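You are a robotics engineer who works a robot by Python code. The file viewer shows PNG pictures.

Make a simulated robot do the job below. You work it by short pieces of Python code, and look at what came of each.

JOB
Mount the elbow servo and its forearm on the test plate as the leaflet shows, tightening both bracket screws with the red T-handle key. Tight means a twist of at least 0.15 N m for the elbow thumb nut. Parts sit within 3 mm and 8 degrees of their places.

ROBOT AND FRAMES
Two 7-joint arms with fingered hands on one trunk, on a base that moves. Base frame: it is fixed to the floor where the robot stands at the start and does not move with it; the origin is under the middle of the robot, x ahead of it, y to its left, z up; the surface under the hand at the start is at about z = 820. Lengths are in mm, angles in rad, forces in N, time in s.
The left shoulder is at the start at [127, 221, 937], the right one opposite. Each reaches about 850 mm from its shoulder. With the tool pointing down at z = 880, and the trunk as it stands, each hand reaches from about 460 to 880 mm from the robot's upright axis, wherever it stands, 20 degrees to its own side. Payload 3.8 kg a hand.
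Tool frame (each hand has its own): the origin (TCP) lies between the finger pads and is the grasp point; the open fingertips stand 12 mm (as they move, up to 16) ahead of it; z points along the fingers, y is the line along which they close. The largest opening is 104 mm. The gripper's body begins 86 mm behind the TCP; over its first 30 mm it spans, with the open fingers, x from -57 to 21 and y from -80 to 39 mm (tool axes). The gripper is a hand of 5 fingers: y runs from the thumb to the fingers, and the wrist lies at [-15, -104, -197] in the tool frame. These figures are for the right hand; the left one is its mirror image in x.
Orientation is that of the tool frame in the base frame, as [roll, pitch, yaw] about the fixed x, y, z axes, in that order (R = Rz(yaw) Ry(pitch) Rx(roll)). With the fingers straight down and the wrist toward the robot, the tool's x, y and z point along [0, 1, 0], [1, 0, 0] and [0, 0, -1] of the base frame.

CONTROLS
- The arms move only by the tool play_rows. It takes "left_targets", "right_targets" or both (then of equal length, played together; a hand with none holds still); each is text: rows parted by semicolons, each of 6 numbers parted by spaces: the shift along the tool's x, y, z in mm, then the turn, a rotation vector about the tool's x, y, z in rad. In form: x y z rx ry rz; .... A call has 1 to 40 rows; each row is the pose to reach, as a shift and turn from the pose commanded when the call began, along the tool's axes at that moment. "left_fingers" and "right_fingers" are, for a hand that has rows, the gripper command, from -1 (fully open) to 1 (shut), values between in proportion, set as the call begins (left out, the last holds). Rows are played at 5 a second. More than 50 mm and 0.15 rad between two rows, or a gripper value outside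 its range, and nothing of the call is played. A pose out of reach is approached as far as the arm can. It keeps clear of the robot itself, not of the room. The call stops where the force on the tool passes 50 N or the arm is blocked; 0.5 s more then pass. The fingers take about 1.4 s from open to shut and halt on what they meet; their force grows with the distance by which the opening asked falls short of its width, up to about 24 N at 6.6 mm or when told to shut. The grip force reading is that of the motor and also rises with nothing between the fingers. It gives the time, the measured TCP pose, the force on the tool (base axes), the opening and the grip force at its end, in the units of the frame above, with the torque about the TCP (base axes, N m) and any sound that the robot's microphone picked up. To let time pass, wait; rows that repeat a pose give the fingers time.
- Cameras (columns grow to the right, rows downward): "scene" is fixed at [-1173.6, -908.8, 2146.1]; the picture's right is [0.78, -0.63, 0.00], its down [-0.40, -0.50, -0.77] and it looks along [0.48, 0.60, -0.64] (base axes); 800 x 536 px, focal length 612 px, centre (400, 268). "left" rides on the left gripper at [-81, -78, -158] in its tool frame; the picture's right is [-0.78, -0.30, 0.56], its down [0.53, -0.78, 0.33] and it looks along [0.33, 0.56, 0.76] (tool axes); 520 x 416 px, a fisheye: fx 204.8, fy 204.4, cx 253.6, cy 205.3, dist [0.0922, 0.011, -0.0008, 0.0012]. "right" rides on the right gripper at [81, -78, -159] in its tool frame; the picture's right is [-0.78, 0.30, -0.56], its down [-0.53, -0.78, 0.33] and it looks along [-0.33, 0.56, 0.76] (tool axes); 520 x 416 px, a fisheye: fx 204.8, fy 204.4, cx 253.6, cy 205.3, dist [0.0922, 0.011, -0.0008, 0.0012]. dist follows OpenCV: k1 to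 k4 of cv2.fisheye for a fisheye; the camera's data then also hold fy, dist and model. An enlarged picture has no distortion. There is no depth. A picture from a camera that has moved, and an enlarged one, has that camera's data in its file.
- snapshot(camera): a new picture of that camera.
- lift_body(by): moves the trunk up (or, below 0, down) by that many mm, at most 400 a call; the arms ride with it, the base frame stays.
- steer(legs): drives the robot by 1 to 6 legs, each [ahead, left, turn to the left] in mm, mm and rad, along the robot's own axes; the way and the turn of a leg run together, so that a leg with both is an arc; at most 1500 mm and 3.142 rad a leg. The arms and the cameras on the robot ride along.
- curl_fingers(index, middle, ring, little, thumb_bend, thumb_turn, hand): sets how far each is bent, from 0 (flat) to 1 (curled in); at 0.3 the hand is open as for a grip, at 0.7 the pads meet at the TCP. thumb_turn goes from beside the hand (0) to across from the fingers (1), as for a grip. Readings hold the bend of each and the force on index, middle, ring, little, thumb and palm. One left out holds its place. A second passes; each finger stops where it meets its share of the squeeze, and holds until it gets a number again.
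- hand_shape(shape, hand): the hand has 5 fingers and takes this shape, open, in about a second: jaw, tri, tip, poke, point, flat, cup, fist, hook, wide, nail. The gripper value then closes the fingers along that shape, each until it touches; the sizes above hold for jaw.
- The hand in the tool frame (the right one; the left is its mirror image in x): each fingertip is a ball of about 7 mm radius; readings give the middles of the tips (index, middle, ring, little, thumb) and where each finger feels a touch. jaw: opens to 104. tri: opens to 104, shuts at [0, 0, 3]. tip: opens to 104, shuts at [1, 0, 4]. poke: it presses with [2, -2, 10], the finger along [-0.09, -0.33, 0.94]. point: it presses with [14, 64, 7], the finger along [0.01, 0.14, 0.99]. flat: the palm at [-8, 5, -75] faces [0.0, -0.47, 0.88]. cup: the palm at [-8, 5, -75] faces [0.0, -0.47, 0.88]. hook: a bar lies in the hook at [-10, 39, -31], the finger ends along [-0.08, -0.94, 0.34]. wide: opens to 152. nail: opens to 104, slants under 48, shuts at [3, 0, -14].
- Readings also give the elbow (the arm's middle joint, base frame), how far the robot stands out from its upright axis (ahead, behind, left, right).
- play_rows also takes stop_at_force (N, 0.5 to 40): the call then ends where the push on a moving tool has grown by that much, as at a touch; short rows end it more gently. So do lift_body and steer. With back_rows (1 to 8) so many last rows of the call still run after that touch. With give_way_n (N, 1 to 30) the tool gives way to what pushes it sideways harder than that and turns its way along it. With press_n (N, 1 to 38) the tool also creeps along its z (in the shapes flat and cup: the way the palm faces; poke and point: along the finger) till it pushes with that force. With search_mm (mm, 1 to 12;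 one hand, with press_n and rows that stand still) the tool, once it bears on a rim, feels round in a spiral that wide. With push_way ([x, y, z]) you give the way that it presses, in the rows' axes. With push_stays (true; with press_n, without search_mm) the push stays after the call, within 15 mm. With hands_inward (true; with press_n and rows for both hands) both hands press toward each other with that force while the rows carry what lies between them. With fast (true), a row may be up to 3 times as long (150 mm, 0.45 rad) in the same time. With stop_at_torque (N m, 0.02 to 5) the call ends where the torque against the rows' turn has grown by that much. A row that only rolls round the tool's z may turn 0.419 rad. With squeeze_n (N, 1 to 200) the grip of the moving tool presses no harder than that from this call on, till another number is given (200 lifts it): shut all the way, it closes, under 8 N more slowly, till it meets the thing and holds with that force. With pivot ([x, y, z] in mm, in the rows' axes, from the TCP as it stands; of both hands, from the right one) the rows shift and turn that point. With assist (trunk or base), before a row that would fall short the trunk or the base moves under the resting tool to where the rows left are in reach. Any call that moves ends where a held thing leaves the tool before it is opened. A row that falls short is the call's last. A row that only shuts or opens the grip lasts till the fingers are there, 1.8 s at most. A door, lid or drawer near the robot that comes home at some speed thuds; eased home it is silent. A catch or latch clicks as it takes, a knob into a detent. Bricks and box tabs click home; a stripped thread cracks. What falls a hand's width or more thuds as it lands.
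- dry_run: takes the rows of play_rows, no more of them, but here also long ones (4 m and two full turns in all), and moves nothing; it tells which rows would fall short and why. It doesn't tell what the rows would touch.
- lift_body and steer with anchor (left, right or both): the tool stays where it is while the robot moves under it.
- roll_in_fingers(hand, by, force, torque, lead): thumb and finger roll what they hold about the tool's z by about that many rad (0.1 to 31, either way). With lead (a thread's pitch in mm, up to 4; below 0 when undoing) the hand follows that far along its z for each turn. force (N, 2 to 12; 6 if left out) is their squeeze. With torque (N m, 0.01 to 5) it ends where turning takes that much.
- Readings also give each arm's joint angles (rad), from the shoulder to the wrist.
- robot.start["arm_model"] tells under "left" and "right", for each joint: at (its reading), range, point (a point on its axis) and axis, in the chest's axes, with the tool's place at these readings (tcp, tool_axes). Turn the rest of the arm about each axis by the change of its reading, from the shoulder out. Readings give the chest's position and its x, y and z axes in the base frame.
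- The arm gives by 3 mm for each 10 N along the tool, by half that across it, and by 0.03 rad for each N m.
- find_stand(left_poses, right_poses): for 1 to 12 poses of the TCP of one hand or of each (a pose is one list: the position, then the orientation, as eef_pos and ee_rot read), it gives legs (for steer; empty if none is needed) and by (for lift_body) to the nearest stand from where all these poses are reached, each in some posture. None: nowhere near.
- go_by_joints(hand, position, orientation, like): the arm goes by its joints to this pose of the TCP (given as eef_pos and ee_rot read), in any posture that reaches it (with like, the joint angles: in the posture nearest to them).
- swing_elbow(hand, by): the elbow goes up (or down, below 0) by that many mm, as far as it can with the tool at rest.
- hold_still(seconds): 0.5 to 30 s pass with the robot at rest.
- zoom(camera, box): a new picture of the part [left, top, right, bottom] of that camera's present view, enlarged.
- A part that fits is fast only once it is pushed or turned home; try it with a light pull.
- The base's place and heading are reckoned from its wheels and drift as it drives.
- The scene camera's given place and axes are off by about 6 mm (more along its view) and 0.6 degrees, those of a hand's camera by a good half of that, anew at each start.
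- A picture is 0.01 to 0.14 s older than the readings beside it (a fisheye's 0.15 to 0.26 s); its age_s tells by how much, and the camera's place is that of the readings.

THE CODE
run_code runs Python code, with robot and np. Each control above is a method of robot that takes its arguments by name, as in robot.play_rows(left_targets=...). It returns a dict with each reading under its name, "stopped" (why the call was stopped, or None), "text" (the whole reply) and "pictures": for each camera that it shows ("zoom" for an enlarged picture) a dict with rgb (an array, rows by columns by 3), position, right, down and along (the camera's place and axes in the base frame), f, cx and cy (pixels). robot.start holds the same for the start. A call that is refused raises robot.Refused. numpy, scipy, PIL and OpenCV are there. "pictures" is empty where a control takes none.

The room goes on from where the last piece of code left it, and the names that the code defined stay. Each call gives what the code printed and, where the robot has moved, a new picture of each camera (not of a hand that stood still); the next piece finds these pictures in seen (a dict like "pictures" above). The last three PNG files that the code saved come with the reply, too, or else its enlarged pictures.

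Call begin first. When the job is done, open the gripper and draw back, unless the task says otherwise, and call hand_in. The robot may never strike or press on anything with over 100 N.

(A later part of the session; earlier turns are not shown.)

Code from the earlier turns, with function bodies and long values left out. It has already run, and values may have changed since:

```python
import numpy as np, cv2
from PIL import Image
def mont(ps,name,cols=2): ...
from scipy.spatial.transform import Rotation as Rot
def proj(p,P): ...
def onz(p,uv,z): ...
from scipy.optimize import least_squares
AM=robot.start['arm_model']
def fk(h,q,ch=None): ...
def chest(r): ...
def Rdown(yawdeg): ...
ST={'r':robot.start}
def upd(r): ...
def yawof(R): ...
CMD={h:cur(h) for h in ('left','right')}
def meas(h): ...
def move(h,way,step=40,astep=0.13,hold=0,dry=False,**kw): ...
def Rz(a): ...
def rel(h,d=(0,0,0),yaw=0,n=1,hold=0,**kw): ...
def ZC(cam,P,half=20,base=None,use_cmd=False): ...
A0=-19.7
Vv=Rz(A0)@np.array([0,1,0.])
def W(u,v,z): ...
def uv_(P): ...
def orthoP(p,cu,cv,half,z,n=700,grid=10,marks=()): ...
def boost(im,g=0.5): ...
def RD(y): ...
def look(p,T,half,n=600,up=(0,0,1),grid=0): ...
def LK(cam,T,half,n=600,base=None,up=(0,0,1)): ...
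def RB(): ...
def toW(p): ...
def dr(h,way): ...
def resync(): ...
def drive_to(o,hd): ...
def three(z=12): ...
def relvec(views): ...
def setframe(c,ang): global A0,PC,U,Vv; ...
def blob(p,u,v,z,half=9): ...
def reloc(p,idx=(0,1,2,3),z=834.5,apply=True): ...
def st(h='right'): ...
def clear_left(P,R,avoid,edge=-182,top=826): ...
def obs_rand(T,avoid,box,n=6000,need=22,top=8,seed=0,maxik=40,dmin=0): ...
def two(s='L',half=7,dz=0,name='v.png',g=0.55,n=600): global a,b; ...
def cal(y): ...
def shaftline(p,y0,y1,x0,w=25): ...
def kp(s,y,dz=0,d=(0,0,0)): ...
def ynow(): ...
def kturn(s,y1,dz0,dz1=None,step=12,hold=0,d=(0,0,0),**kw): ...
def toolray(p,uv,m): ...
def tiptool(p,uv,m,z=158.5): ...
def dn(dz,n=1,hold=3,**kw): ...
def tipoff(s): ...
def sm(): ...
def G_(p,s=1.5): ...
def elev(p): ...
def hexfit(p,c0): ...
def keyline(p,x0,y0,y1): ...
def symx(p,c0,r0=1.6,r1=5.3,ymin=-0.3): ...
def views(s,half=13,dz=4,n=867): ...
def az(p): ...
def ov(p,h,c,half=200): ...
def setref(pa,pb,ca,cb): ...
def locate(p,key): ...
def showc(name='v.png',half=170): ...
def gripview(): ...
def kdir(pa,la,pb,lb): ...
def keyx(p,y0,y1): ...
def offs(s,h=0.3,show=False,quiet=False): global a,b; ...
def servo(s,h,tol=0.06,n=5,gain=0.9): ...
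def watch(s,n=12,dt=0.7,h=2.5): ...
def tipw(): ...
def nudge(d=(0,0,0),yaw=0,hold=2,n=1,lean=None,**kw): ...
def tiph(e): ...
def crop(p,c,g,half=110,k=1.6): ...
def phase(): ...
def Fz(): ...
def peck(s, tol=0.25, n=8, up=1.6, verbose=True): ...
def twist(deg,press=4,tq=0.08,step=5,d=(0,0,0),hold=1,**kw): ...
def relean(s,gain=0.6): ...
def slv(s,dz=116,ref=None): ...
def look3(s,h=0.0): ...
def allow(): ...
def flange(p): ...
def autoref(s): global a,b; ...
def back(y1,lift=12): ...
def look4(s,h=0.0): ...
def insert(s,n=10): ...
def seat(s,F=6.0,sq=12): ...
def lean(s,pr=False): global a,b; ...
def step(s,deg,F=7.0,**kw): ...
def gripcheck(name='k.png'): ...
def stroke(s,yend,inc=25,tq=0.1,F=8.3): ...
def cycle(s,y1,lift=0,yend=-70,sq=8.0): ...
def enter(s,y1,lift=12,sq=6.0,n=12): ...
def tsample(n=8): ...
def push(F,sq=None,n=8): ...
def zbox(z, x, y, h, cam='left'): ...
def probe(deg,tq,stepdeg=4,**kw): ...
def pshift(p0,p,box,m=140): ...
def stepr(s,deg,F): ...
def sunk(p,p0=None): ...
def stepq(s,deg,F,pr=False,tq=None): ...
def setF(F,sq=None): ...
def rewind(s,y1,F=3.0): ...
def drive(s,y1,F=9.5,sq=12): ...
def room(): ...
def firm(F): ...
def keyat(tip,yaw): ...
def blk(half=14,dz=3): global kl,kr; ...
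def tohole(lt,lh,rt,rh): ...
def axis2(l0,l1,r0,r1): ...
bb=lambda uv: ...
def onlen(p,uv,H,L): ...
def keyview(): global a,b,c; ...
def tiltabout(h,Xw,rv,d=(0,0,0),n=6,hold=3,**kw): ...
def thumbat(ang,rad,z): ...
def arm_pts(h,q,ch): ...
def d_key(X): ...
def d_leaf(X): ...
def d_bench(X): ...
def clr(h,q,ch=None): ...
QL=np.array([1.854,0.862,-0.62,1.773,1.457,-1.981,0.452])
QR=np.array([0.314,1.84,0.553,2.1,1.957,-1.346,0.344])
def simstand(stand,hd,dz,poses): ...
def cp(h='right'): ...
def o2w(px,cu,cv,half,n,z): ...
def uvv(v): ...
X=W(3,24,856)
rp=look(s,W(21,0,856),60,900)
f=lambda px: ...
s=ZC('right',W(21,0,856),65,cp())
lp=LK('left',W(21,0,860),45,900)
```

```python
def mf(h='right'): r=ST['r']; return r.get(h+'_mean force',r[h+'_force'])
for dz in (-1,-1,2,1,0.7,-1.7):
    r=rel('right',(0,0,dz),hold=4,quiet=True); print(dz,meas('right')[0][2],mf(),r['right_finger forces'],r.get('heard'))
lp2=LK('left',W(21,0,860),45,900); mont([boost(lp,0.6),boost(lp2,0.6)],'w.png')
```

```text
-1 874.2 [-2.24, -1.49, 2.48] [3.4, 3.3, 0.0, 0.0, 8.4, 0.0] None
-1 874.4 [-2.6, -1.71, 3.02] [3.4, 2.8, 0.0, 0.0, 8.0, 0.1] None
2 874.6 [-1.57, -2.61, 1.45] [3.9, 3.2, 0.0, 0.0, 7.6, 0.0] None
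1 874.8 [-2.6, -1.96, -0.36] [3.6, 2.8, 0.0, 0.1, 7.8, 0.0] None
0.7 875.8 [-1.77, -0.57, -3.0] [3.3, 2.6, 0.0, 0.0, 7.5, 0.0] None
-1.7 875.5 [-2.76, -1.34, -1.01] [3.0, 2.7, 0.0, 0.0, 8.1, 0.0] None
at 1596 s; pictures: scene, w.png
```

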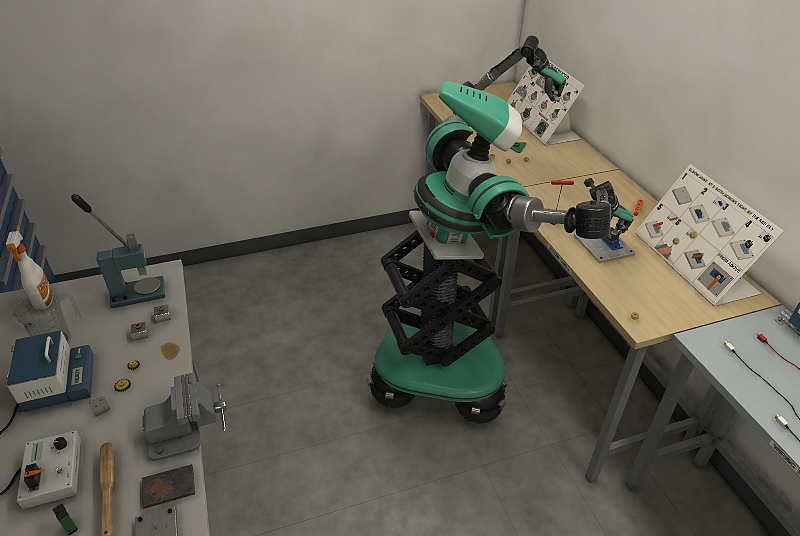

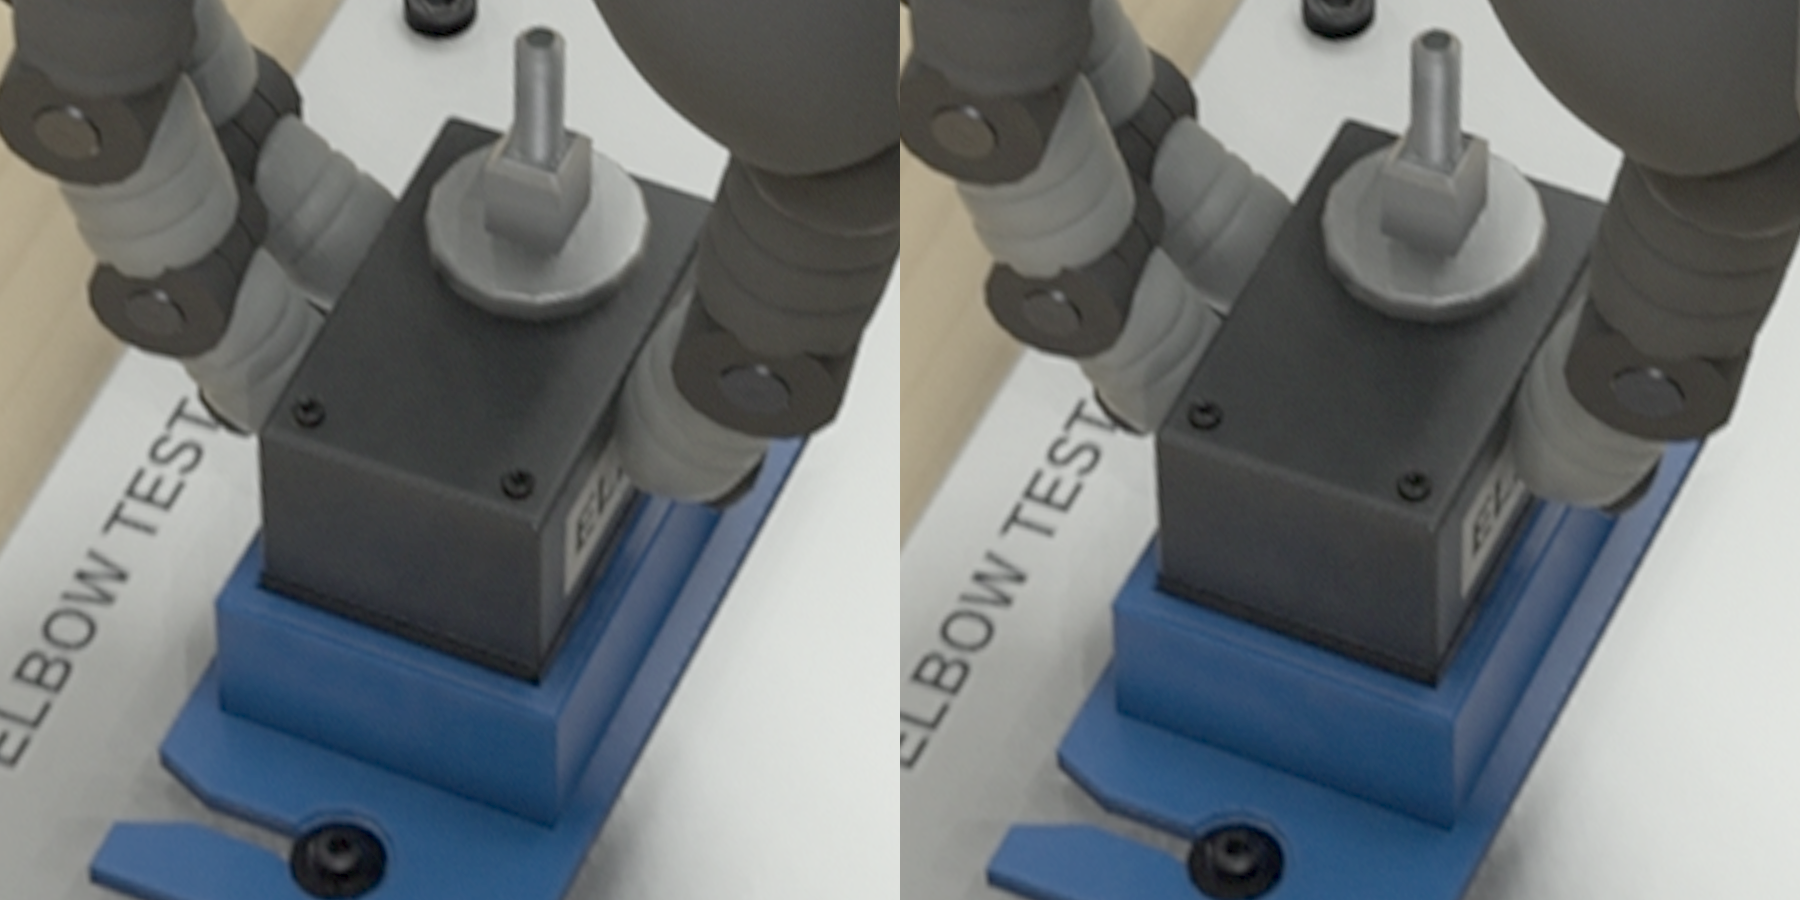

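```python
rel('right',hold=5,fingers=-0.1,quiet=True); st(); resync()
rel('right',(0,0,70),n=5,hold=4)
s=ZC('right',W(21,0,870),55,cp()); pl=cp('left'); fz=ZC('left',W(262,165,835),40,pl); lp=LK('left',W(21,-11,885),30,700)
mont([boost(orthoP(s,21,-10,45,880,600,10),0.7),boost(orthoP(fz,262,165,80,836,600,20),0.7),boost(LK('left',W(21,-11,885),30,600),0.7)],'w.png',3)
```

```text
1598.4 [-0.7, 1.1, -1.2] [0.0, -0.03, 0.01] w 57.5 [0.0, 0.0, 0.1, 0.0, 0.0, 0.0] [[8.8, 34.9, 4.6], [-8.6, 35.0, 3.8], [-24.7, -6.3, -55.6], [0.3, -37.0, 3.1]] [] 
t1600.3 right [506.8 -35.9 943.7] yaw -22.6 z [-0.006, 0.0, -1.0] F [-0.5, 0.3, 1.2] T [0.02, -0.03, 0.01] w 57.5 g 0.1 ff [0.0, 0.0, 0.1, 0.1, 0.0, 0.0]
   err [0.4 1.6 0.1] [0. 0. 0.]
at 1600 s; pictures: scene, right, w.png
```

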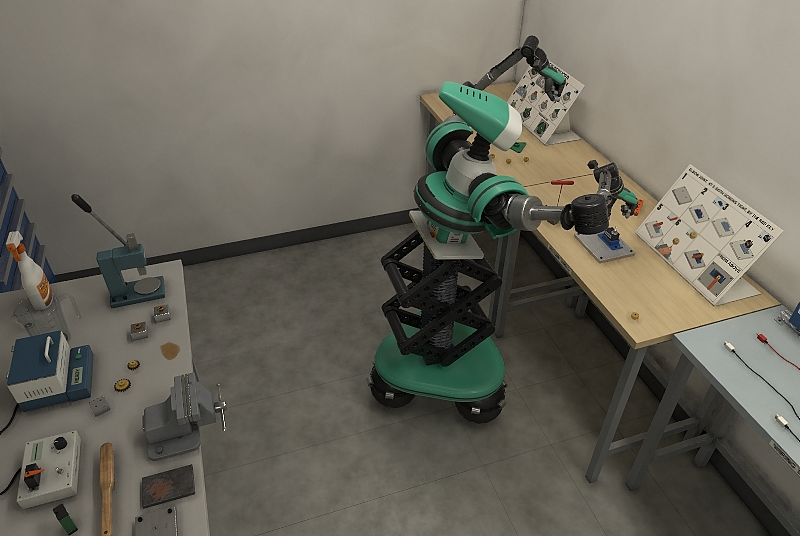

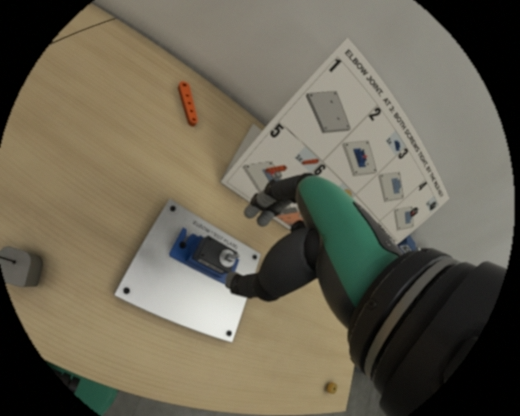

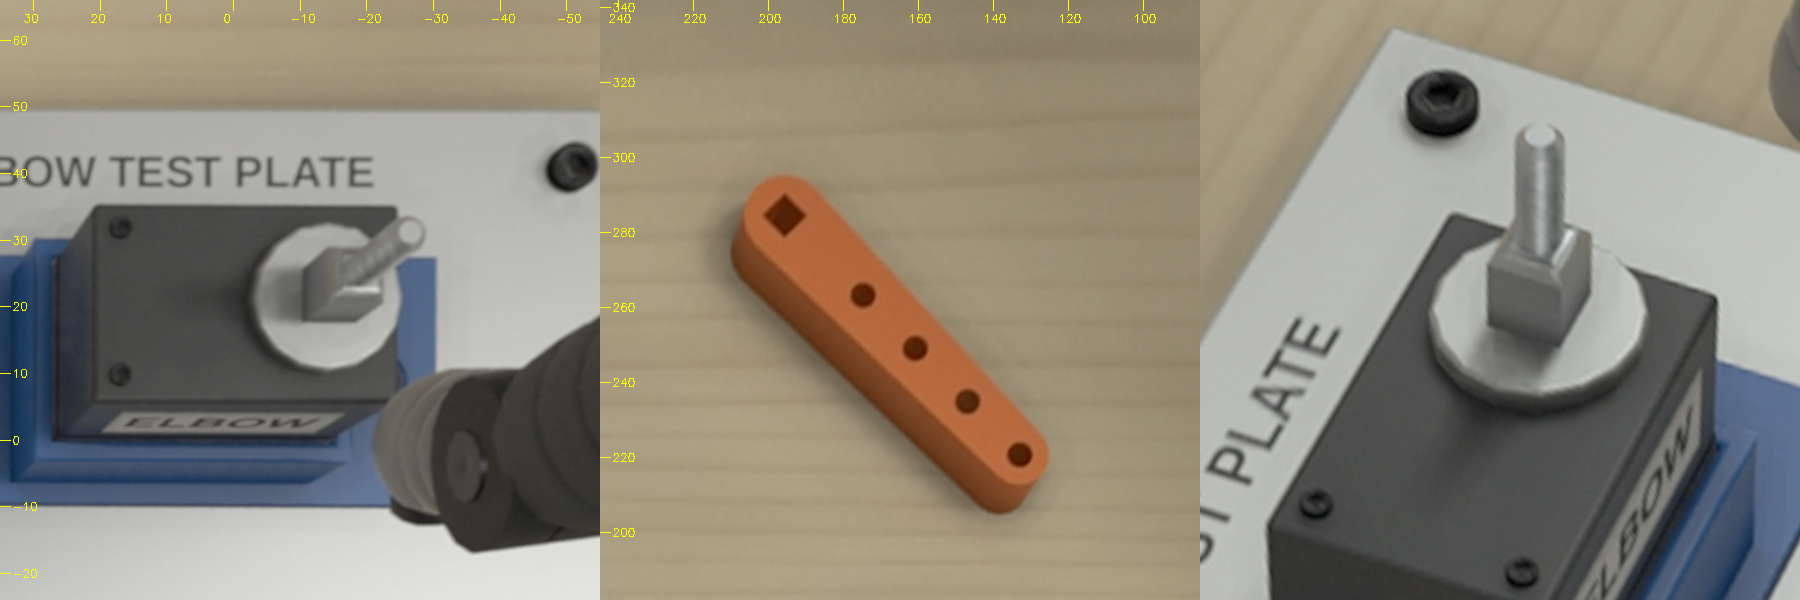

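```python
def ik_e(h,P,R,ch,q0,ez):
    lo=np.array(AM[h]['range'])[:,0]+.03; hi=np.array(AM[h]['range'])[:,1]-.03; q0=np.clip(q0,lo+1e-3,hi-1e-3)
    def f(q):
        p,r,pts=fk(h,q,ch); return np.r_[(p-P)/100,Rot.from_matrix(r@R.T).as_rotvec(),0.001*(q-q0),0.02*(pts[3][2]-ez)/100]
    s=least_squares(f,q0,bounds=(lo,hi),max_nfev=80); return s.x,np.linalg.norm(s.fun[:6])
def simstand2(stand,hd,dz,poses,ez=1120):
    o,R0=RB(); ch=chest(ST['r']); cr=(R0.T@(ch[0]-o)+np.array([0,0,dz]),R0.T@ch[1])
    Rn=Rz(hd+A0); on=W(stand[0],stand[1],0); chn=(on+Rn@cr[0],Rn@cr[1])
    for name,h,p,y in poses:
        rg=np.array(AM[h]['range']); q,e=ik_e(h,W(*p),RD(y),chn,QL if h=='left' else QR,ez); mg=np.minimum(q-rg[:,0],rg[:,1]-q)
        print('  ',name,h,'e %.3f'%e,'mg %.2f j%d'%(mg.min(),mg.argmin()+1),q.round(2),'elb',uv_(fk(h,q,chn)[2][3]).round(),clr(h,q,chn))
print(np.array(AM['left']['range']).T, ST['r']['chest position'],ST['r']['chest axes'])
pz=[('fore','left',(274,185,838),-45.5),('up','left',(274,185,950),-45.5),('mid','left',(110,140,960),-70),('boss','left',(7,-13,892),-90),('bossup','left',(7,-13,940),-90)]
for s_,hd,dz in [((-460,100),-10,0),((-450,150),-15,0),((-440,60),-5,40),((-430,120),-20,40)]:
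    print(s_,hd,dz); simstand2(s_,hd,dz,pz)
```

```text
[[-1.15 -0.4  -2.57  0.03 -2.86 -2.01 -3.  ]
 [ 2.97  2.57  2.57  2.51  2.86  2.01  3.  ]] [113.7, 338.6, 1088.9] [[0.8984, -0.3799, -0.2201], [0.3895, 0.921, 0.0], [0.2027, -0.0857, 0.9755]]
(-460, 100) -10 0
   fore left e 0.001 mg 0.60 j3 [ 1.92  0.64 -1.97  1.07  2.04 -0.73 -0.36] elb [ -77.  414. 1101.] [117, 131, 4]
   up left e 0.000 mg 0.90 j3 [ 1.96  0.66 -1.67  1.05  1.85 -1.02 -0.27] elb [ -81.  419. 1120.] [127, 119, 116]
   mid left e 0.000 mg 0.79 j4 [ 2.    0.95 -1.62  1.72  1.9  -1.05 -0.31] elb [-124.  492. 1120.] [100, 116, 126]
   boss left e 0.000 mg 0.70 j4 [ 1.97  0.61 -1.74  1.81  1.86 -0.84 -0.29] elb [ -75.  405. 1120.] [59, 127, 58]
   bossup left e 0.000 mg 0.72 j4 [ 1.95  0.61 -1.59  1.79  1.87 -0.98 -0.26] elb [ -76.  405. 1120.] [82, 152, 106]
(-450, 150) -15 0
   fore left e 0.001 mg 0.56 j3 [ 1.97  0.73 -2.01  1.23  1.89 -0.68 -0.14] elb [ -51.  455. 1110.] [146, 131, 4]
   up left e 0.000 mg 0.90 j3 [ 1.97  0.76 -1.67  1.21  1.74 -1.   -0.09] elb [ -55.  462. 1120.] [152, 119, 116]
   mid left e 0.000 mg 0.70 j4 [ 2.01  0.98 -1.62  1.81  1.81 -1.03 -0.15] elb [ -87.  519. 1120.] [100, 116, 126]
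   boss left e 0.000 mg 0.70 j4 [ 1.96  0.58 -1.74  1.82  1.77 -0.83 -0.13] elb [ -39.  414. 1120.] [63, 127, 58]
   bossup left e 0.000 mg 0.71 j4 [ 1.95  0.59 -1.58  1.8   1.78 -0.97 -0.12] elb [ -39.  415. 1120.] [88, 152, 106]
(-440, 60) -5 40
   fore left e 0.000 mg 0.63 j3 [ 1.83  0.6  -1.93  1.05  2.05 -0.69 -0.45] elb [ -81.  397. 1119.] [117, 131, 4]
   up left e 0.000 mg 0.97 j6 [ 1.78  0.65 -1.45  1.09  1.7  -1.04 -0.31] elb [ -86.  408. 1120.] [124, 119, 116]
   mid left e 0.000 mg 0.74 j4 [ 1.77  0.95 -1.44  1.77  1.8  -1.07 -0.36] elb [-137.  480. 1120.] [100, 116, 126]
   boss left e 0.000 mg 0.64 j4 [ 1.8   0.63 -1.67  1.88  1.74 -0.86 -0.31] elb [ -83.  402. 1120.] [58, 127, 58]
   bossup left e 0.000 mg 0.63 j4 [ 1.78  0.63 -1.51  1.88  1.75 -1.   -0.28] elb [ -83.  403. 1120.] [81, 152, 106]
(-430, 120) -20 40
   fore left e 0.000 mg 0.68 j3 [ 1.84  1.02 -1.88  1.44  1.67 -0.66 -0.06] elb [ -39.  466. 1120.] [132, 131, 4]
   up left e 0.000 mg 1.00 j6 [ 1.77  1.06 -1.46  1.48  1.57 -1.01 -0.04] elb [ -45.  474. 1120.] [134, 119, 116]
   mid left e 0.000 mg 0.49 j4 [ 1.75  1.27 -1.41  2.02  1.69 -1.04 -0.14] elb [ -85.  521. 1120.] [100, 116, 126]
   boss left e 0.000 mg 0.47 j4 [ 1.8   0.84 -1.68  2.04  1.55 -0.84 -0.03] elb [ -14.  417. 1120.] [66, 127, 58]
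   bossup left e 0.000 mg 0.47 j4 [ 1.78  0.84 -1.51  2.04  1.6  -0.98 -0.02] elb [ -14.  418. 1120.] [92, 152, 106]
at 1600 s; pictures: none, as the robot has not moved
```

```python
hd=np.degrees(ST['r']['robot x, y, heading'][2])
way=[(CMD['right'][0]+[0,0,50],CMD['right'][1]),(toW((426,-226,1000)),Rdown(hd+30))]; t=dr('right',way); print(t)
if t.startswith('every'):
    move('right',way,fingers=-1)
    drive_to(W(-470,110,0),A0-12)
    r=upd(robot.hand_shape(shape='tri',hand='left')); resync()
    p=cp(); z=ZC('right',W(0,0,835),80,p); reloc(z,z=837.5)
    print(uv_(meas('left')[0]),uv_(meas('right')[0]),uv_(ST['r']['left_elbow']),ST['r']['left_joint angles'])
    mont([orthoP(z,0,0,120,837.5,700,20),boost(LK('right',W(21,-11,885),40,700),0.7)],'w.png')
```

```text
every row is in reach
t1601.9 right [387.5 -24.1 999.7] yaw 7.0 z [0.011, -0.002, -1.0] F [0.5, -0.4, -0.6] T [0.03, -0.01, 0.01] w 96.3 g 0.1 ff [0.0, 0.0, 0.0, 0.0, 0.0, 0.1]
   err [ 2.11  1.06 -0.3 ] [ -1.7 -10.9  -0.4]
None [92.0, 254.3, -0.594] (array([-471.86,  110.97]), np.float64(-11.832818390136428)) [519.0, 355.0, 533.0, 578.0]
shift [-1.99 -0.67] turn 0.09 scale 1.0059
[  41.5   240.95 1192.3 ] [ -96.83 -195.4   999.9 ] [-143.73  505.6  1147.  ] [2.072, 1.009, -0.944, 1.777, 1.625, -1.794, 0.454]
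at 1606 s; pictures: scene, right, left, w.png
```

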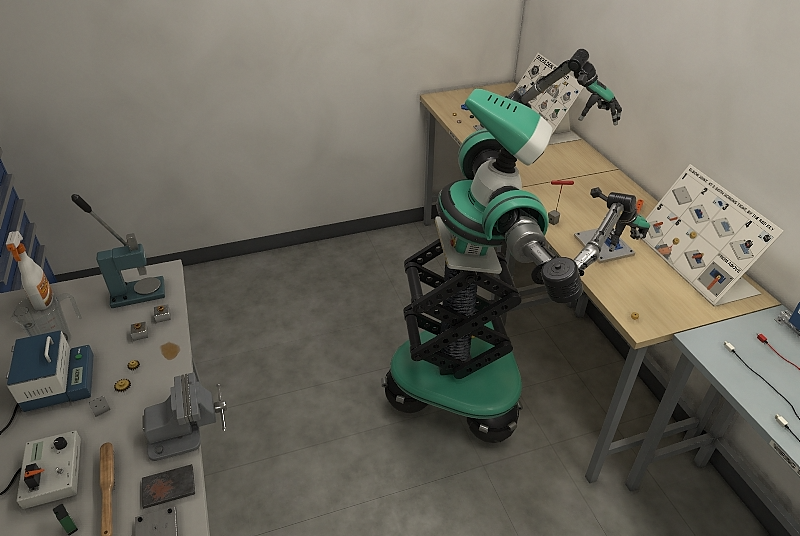

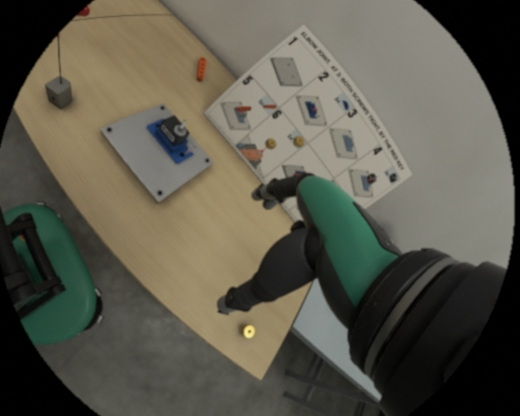

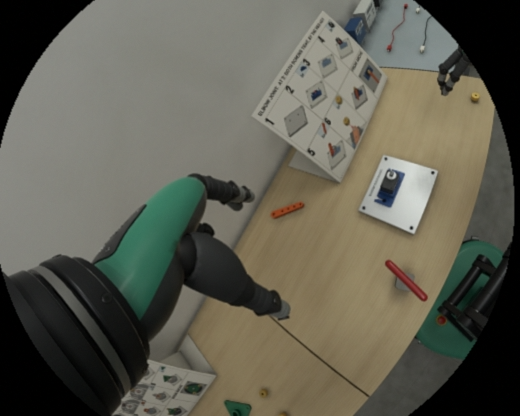

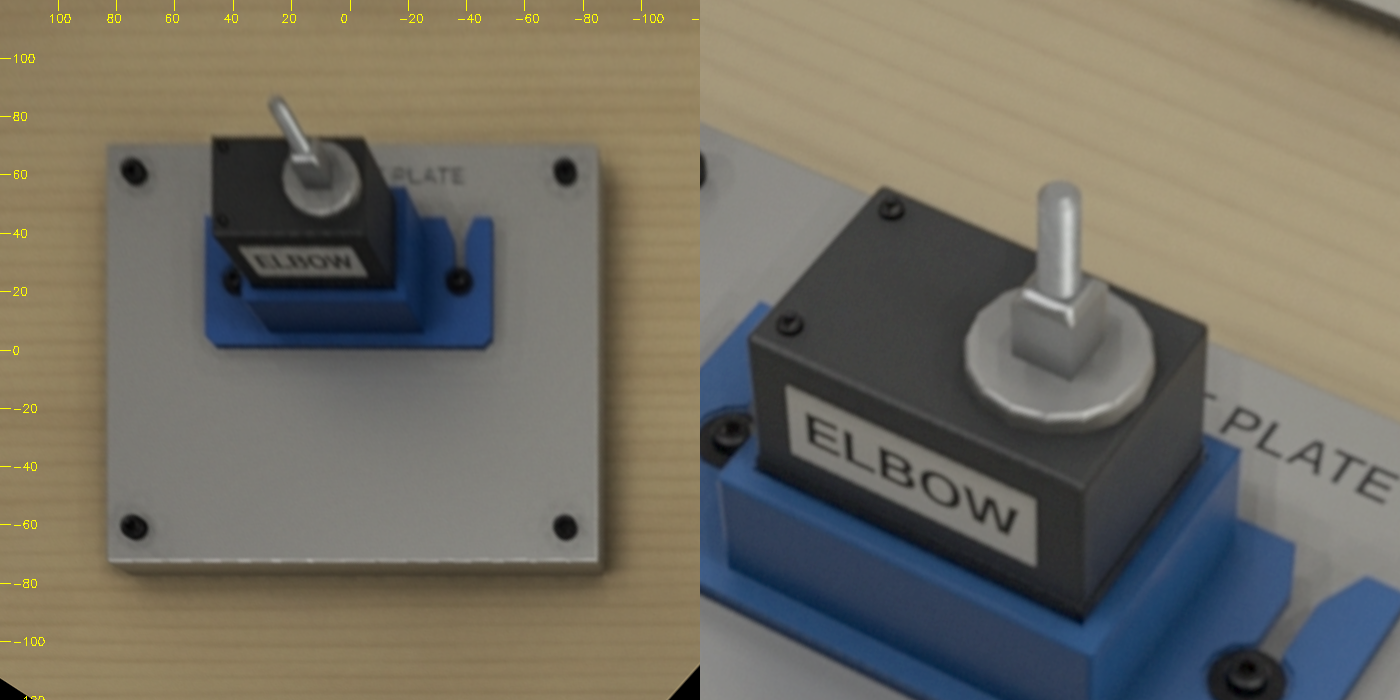

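```python
def lcl(h='left'):
    r=ST['r']; q=np.array(r[h+'_joint angles']); print('  tcp',uv_(meas(h)[0]).round(1),'yaw %.1f'%(yawof(meas(h)[1])-A0),'elbow',uv_(r[h+'_elbow']).round(),'clear key/leaflet/bench',clr(h,q),q)
way=[(W(230,200,1060),RD(-45))]; t=dr('left',way); print(t)
if t.startswith('every'): move('left',way); lcl()
way=[(W(274,185,960),RD(-45.5)),(W(274,185,838),RD(-45.5))]; t=dr('left',way); print(t)
if t.startswith('every'): move('left',way[:1],hold=4,fingers=0.1); lcl()
pl=cp('left'); fz=ZC('left',W(255,165,835),70,pl); mont([boost(orthoP(fz,255,165,70,837,840,10),0.8),boost(LK('right',W(255,165,835),70,840),0.8)],'w.png')
```

```text
every row is in reach
t1609.7 left [ 775.8   68.7 1060.6] yaw -67.3 z [0.002, 0.001, -1.0] F [0.4, -0.1, 0.3] T [0.03, 0.0, -0.03] w 103.4 g 0.0 ff [0.0, 0.1, 0.0, 0.1, 0.0, 0.1]
   err [ 2.58 -3.41  0.6 ] [ 1.3 -1.6 -2.5]
  tcp [ 233.7  197.8 1060.6] yaw -45.1 elbow [ -82.  432. 1111.] clear key/leaflet/bench [131, 142, 202] [ 1.84  0.71 -1.08  1.17  1.48 -1.43 -0.14]
every row is in reach
t1611.6 left [807.   42.4 960.5] yaw -67.5 z [-0.002, -0.0, -1.0] F [0.0, 0.3, -0.7] T [0.01, 0.0, 0.03] w 45.3 g 0.0 ff [0.0, 0.0, 0.0, 0.0, 0.1, 0.1]
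   err [-1.34  0.75  0.5 ] [-0.2  2.1  1.2]
  tcp [272.5 185.2 960.5] yaw -45.4 elbow [ -76.  411. 1073.] clear key/leaflet/bench [107, 118, 126] [ 1.69  0.64 -1.12  1.03  1.45 -1.23 -0.25]
at 1612 s; pictures: scene, left, w.png
```

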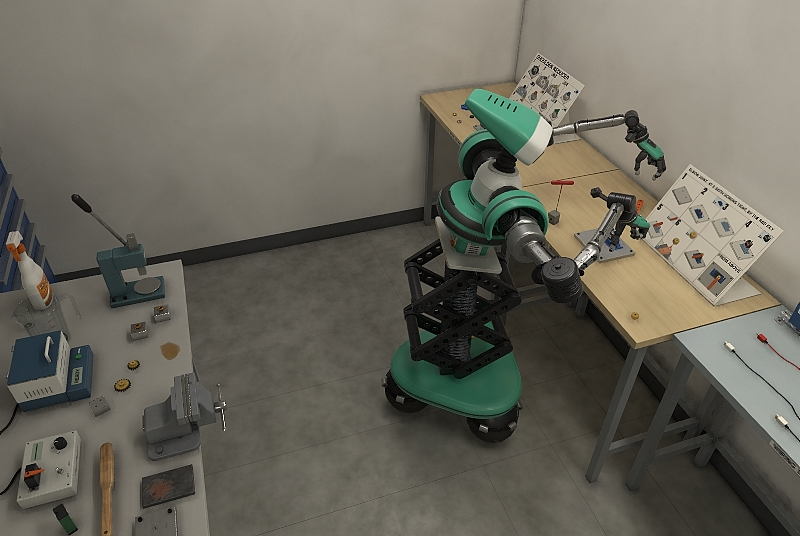

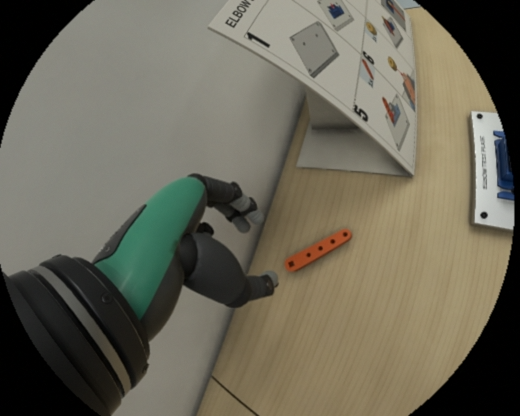

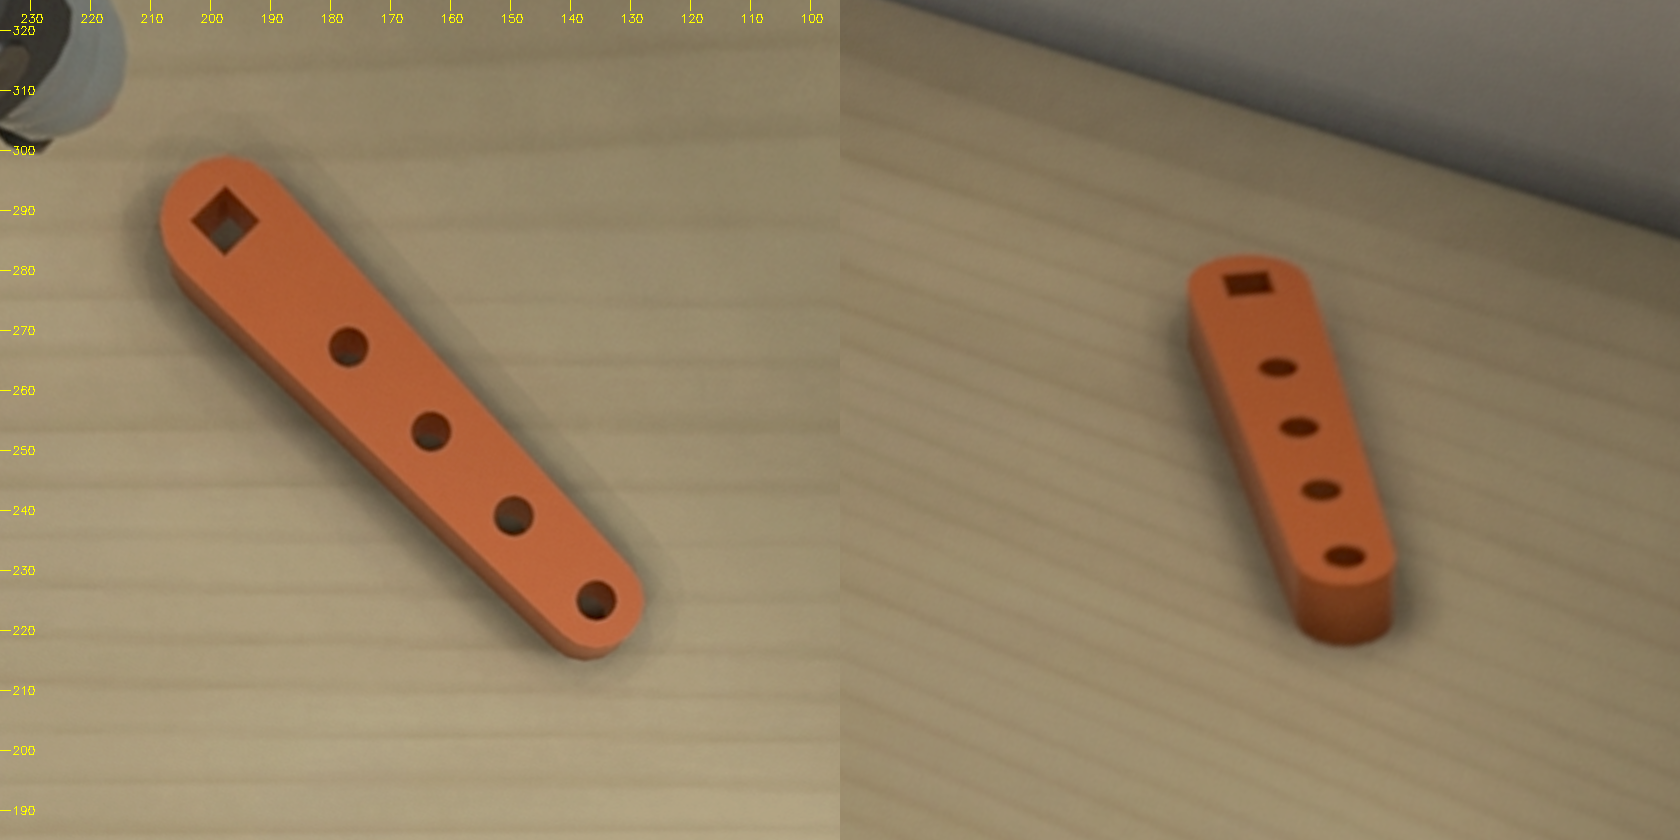

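```python
rr=LK('right',W(255,165,835),70,840); print([uv_(onz(rr,(x-840,y),826.)).round() for x,y in ((900,2),(1300,120),(1670,228))])
Image.fromarray(orthoP(pl,300,170,130,826,600,20)).save('v.png')
SQ=np.array([288.2,197.3]); dirf=np.array([-63.3,-61.8]); dirf/=np.linalg.norm(dirf); G=SQ+dirf*14
move('left',(W(G[0],G[1],875),RD(-45.7)),step=20,hold=4); lcl(); st('left')
pl=cp('left'); fz=ZC('left',W(262,170,835),80,pl); mont([boost(orthoP(fz,255,165,70,837,840,10),0.8),boost(LK('right',W(270,180,845),70,840),0.8)],'w.png')
```

```text
[array([365., 330., 826.]), array([366., 231., 826.]), array([368., 149., 826.])]
t1616.8 left [814.   43.6 875.4] yaw -67.5 z [-0.002, -0.0, -1.0] F [-0.4, 0.7, 0.4] T [-0.02, -0.02, 0.0] w 45.6 g 0.0 ff [0.1, 0.1, 0.0, 0.1, 0.0, 0.1]
   err [0.84 1.19 0.4 ] [-0.2  2.1  4.7]
  tcp [278.5 188.9 875.4] yaw -45.4 elbow [ -79.  411. 1038.] clear key/leaflet/bench [99, 130, 40] [ 1.54  0.64 -1.12  1.02  1.42 -1.1  -0.3 ]
1616.8 [-0.4, 0.7, 0.4] [-0.02, -0.02, 0.0] w 45.6 [0.1, 0.1, 0.0, 0.1, 0.0, 0.1] [[-8.6, 29.8, 4.1], [9.0, 30.2, 4.1], [24.5, -7.1, -54.6], [0.9, -30.7, 2.5]] []
at 1617 s; pictures: scene, left, v.png, w.png
```

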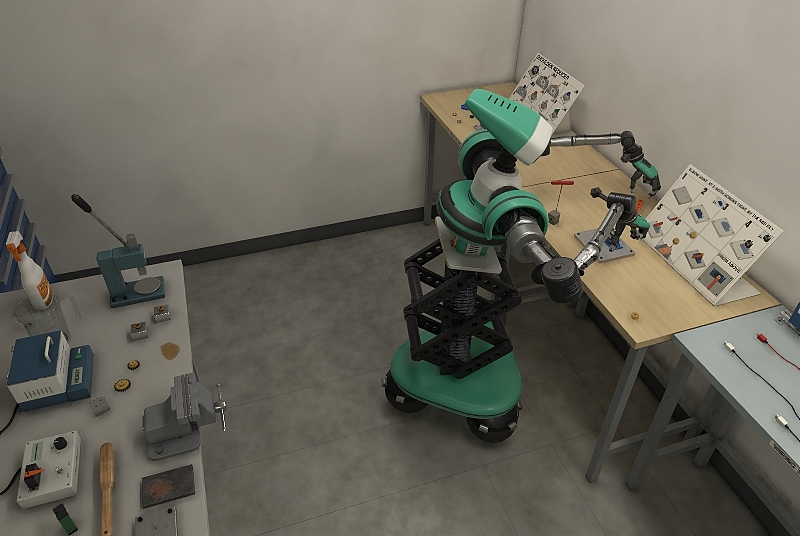

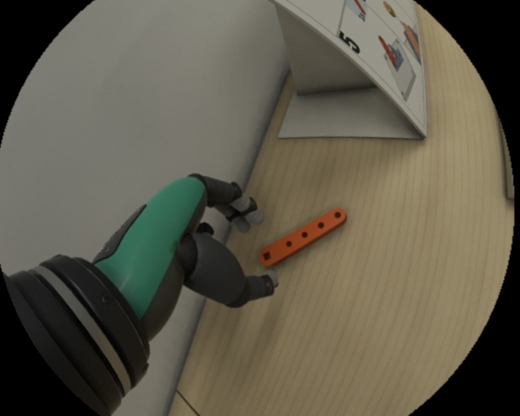

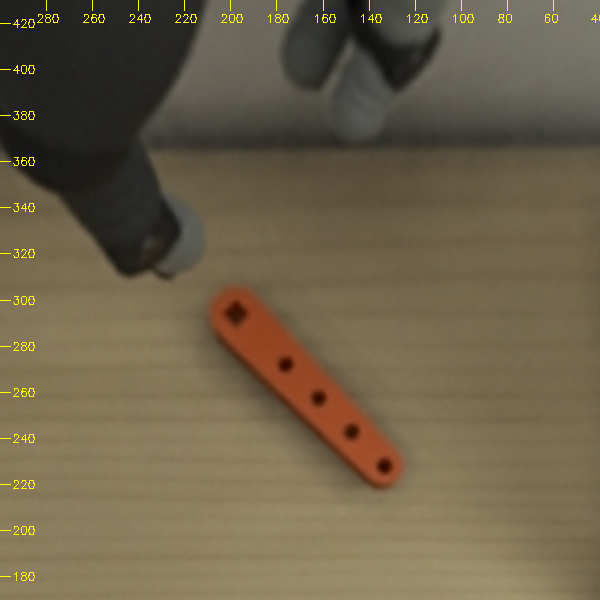

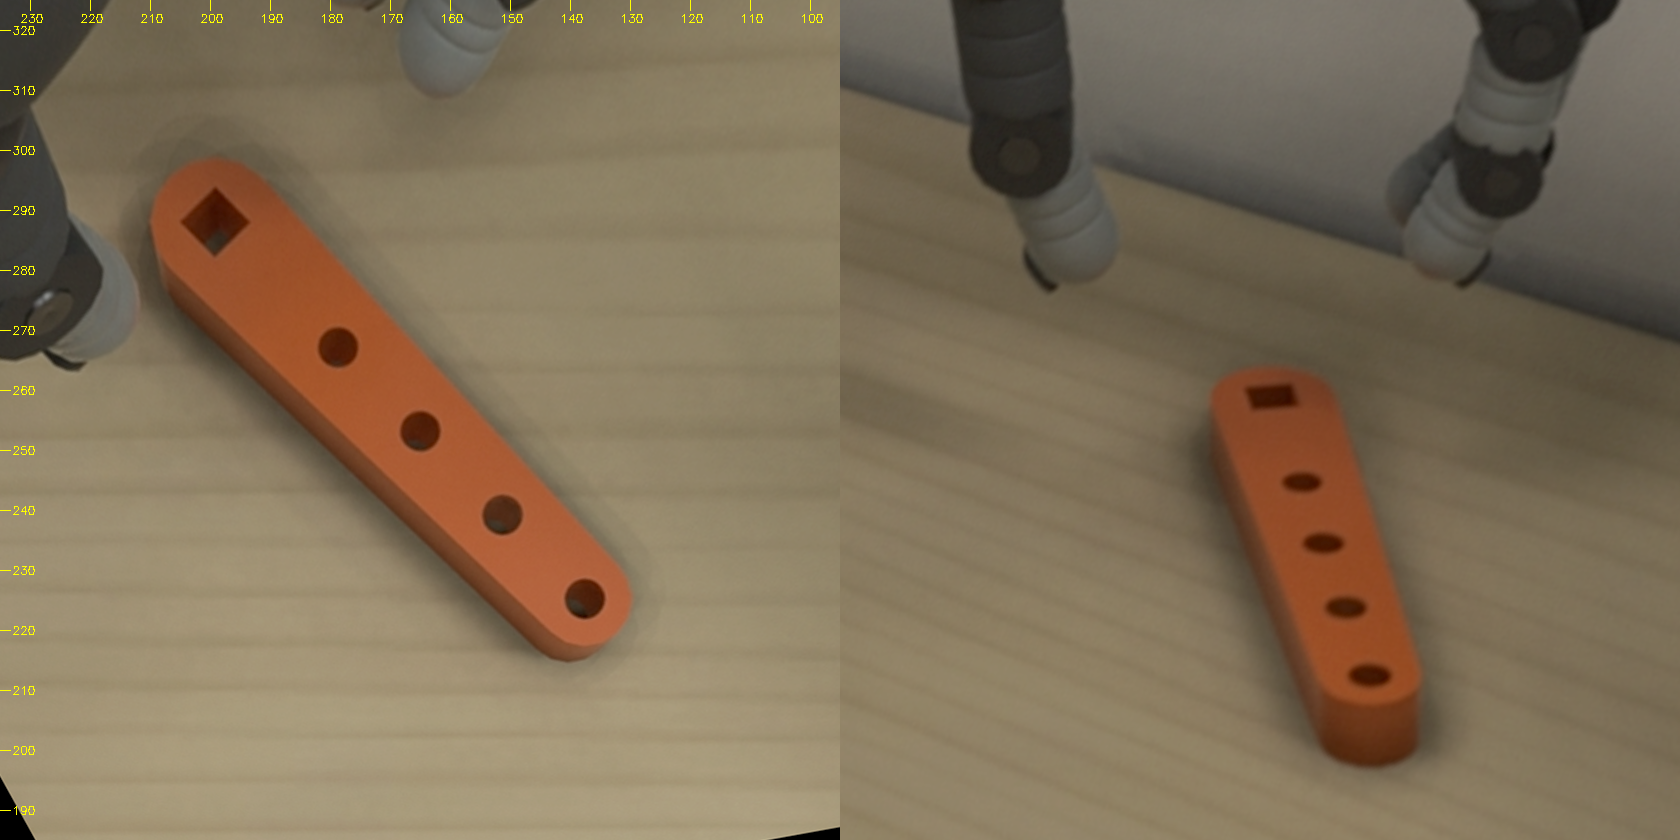

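```python
rel('left',(0,0,-28),n=3,hold=1,fingers=0.3,quiet=True)
r=rel('left',(0,0,-16),n=16,stop_at_force=2.0); st('left'); lcl()
r=rel('left',hold=4,quiet=True); print(mf('left'),r['left_finger forces'],meas('left')[0][2])
pl=cp('left'); fz=ZC('left',W(262,170,835),90,pl); mont([boost(orthoP(fz,255,165,70,836,840,10),0.8),boost(LK('right',W(270,180,845),50,840),0.8)],'w.png')
```

```text
t1624.1 left [813.3  42.4 833.3] yaw -67.5 z [-0.002, -0.0, -1.0] F [0.0, -0.3, 0.0] T [0.02, 0.01, -0.02] w 36.0 g 0.1 ff [0.3, 0.0, 0.0, 0.0, 0.1, 0.1]
   err [-0.11 -0.37  2.18] [-0.1  1.5  3.3]
1624.1 [0.0, -0.3, 0.0] [0.02, 0.01, -0.02] w 36.0 [0.3, 0.0, 0.0, 0.0, 0.1, 0.1] [[-9.1, 25.0, 4.7], [8.4, 24.9, 4.7], [24.5, -7.1, -54.6], [-0.1, -26.3, 3.1]] [] 
  tcp [278.3 187.6 833.3] yaw -45.4 elbow [ -81.  409. 1022.] clear key/leaflet/bench [97, 135, -1] [ 1.49  0.63 -1.16  1.    1.44 -1.01 -0.33]
[0.0, -0.09, 0.55] [0.3, 0.0, 0.0, 0.0, 0.0, 0.0] 833.3
at 1626 s; pictures: scene, left, w.png
```

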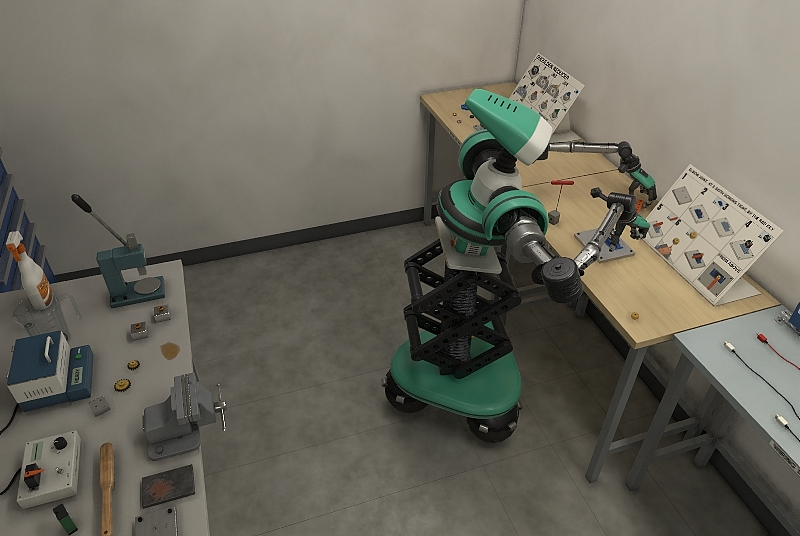

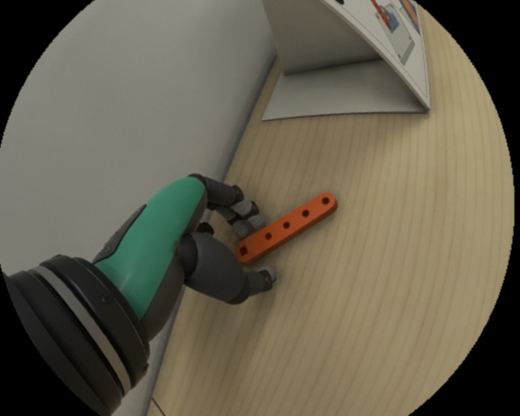

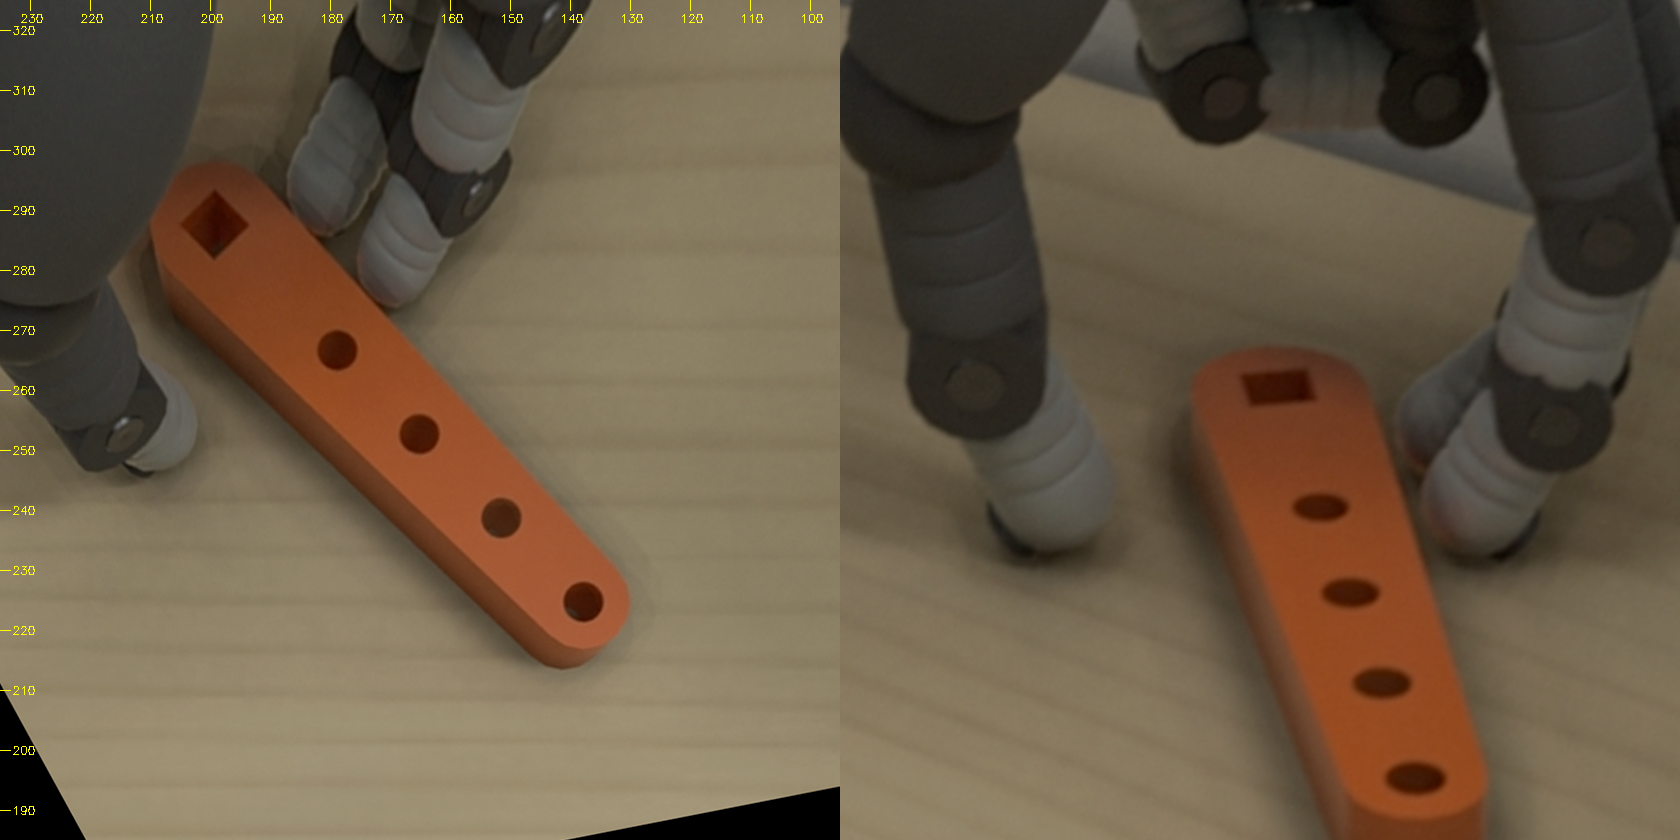

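```python
resync(); R=CMD['left'][1]
rel('left',(0,0,1.5),hold=1,quiet=True)
rel('left',R[:,1]*4.8+R[:,0]*2,n=2,hold=2,quiet=True); st('left'); print(meas('left')[0][2])
rel('left',hold=8,fingers=0.85,squeeze_n=8); st('left')
pl=cp('left'); fz=ZC('left',W(262,170,835),90,pl); mont([boost(orthoP(fz,255,165,70,832.5,840,10),0.8),boost(LK('right',W(270,180,845),50,840),0.8)],'w.png')
```

```text
1629.2 [-0.8, 0.6, 0.2] [0.0, 0.02, 0.04] w 36.0 [0.0, 0.1, 0.0, 0.0, 0.0, 0.1] [[-9.1, 25.0, 4.7], [8.4, 24.9, 4.7], [24.5, -7.1, -54.6], [-0.1, -26.3, 3.1]] [] 
834.3
t1631.8 left [817.   37.9 833.8] yaw -67.5 z [-0.002, -0.0, -1.0] F [-0.2, 0.4, 0.7] T [-0.01, 0.02, 0.02] w 16.5 g 8.5 ff [4.4, 3.6, 0.0, 0.0, 8.0, 0.1]
   err [ 0.02 -0.83 -0.99] [0. 0. 0.]
1631.8 [-0.2, 0.4, 0.7] [-0.01, 0.02, 0.02] w 16.5 [4.4, 3.6, 0.0, 0.0, 8.0, 0.1] [[-9.2, 14.2, 4.1], [9.3, 14.9, 3.9], [24.5, -5.1, -64.7], [-0.4, -17.0, 2.6]] ['left_touch: [[-8.5, 9.2, 3.6], [9.1, 10.1, 4.9], -, -, [0.4, -12.1, 2.6]]']
at 1632 s; pictures: scene, left, w.png
```

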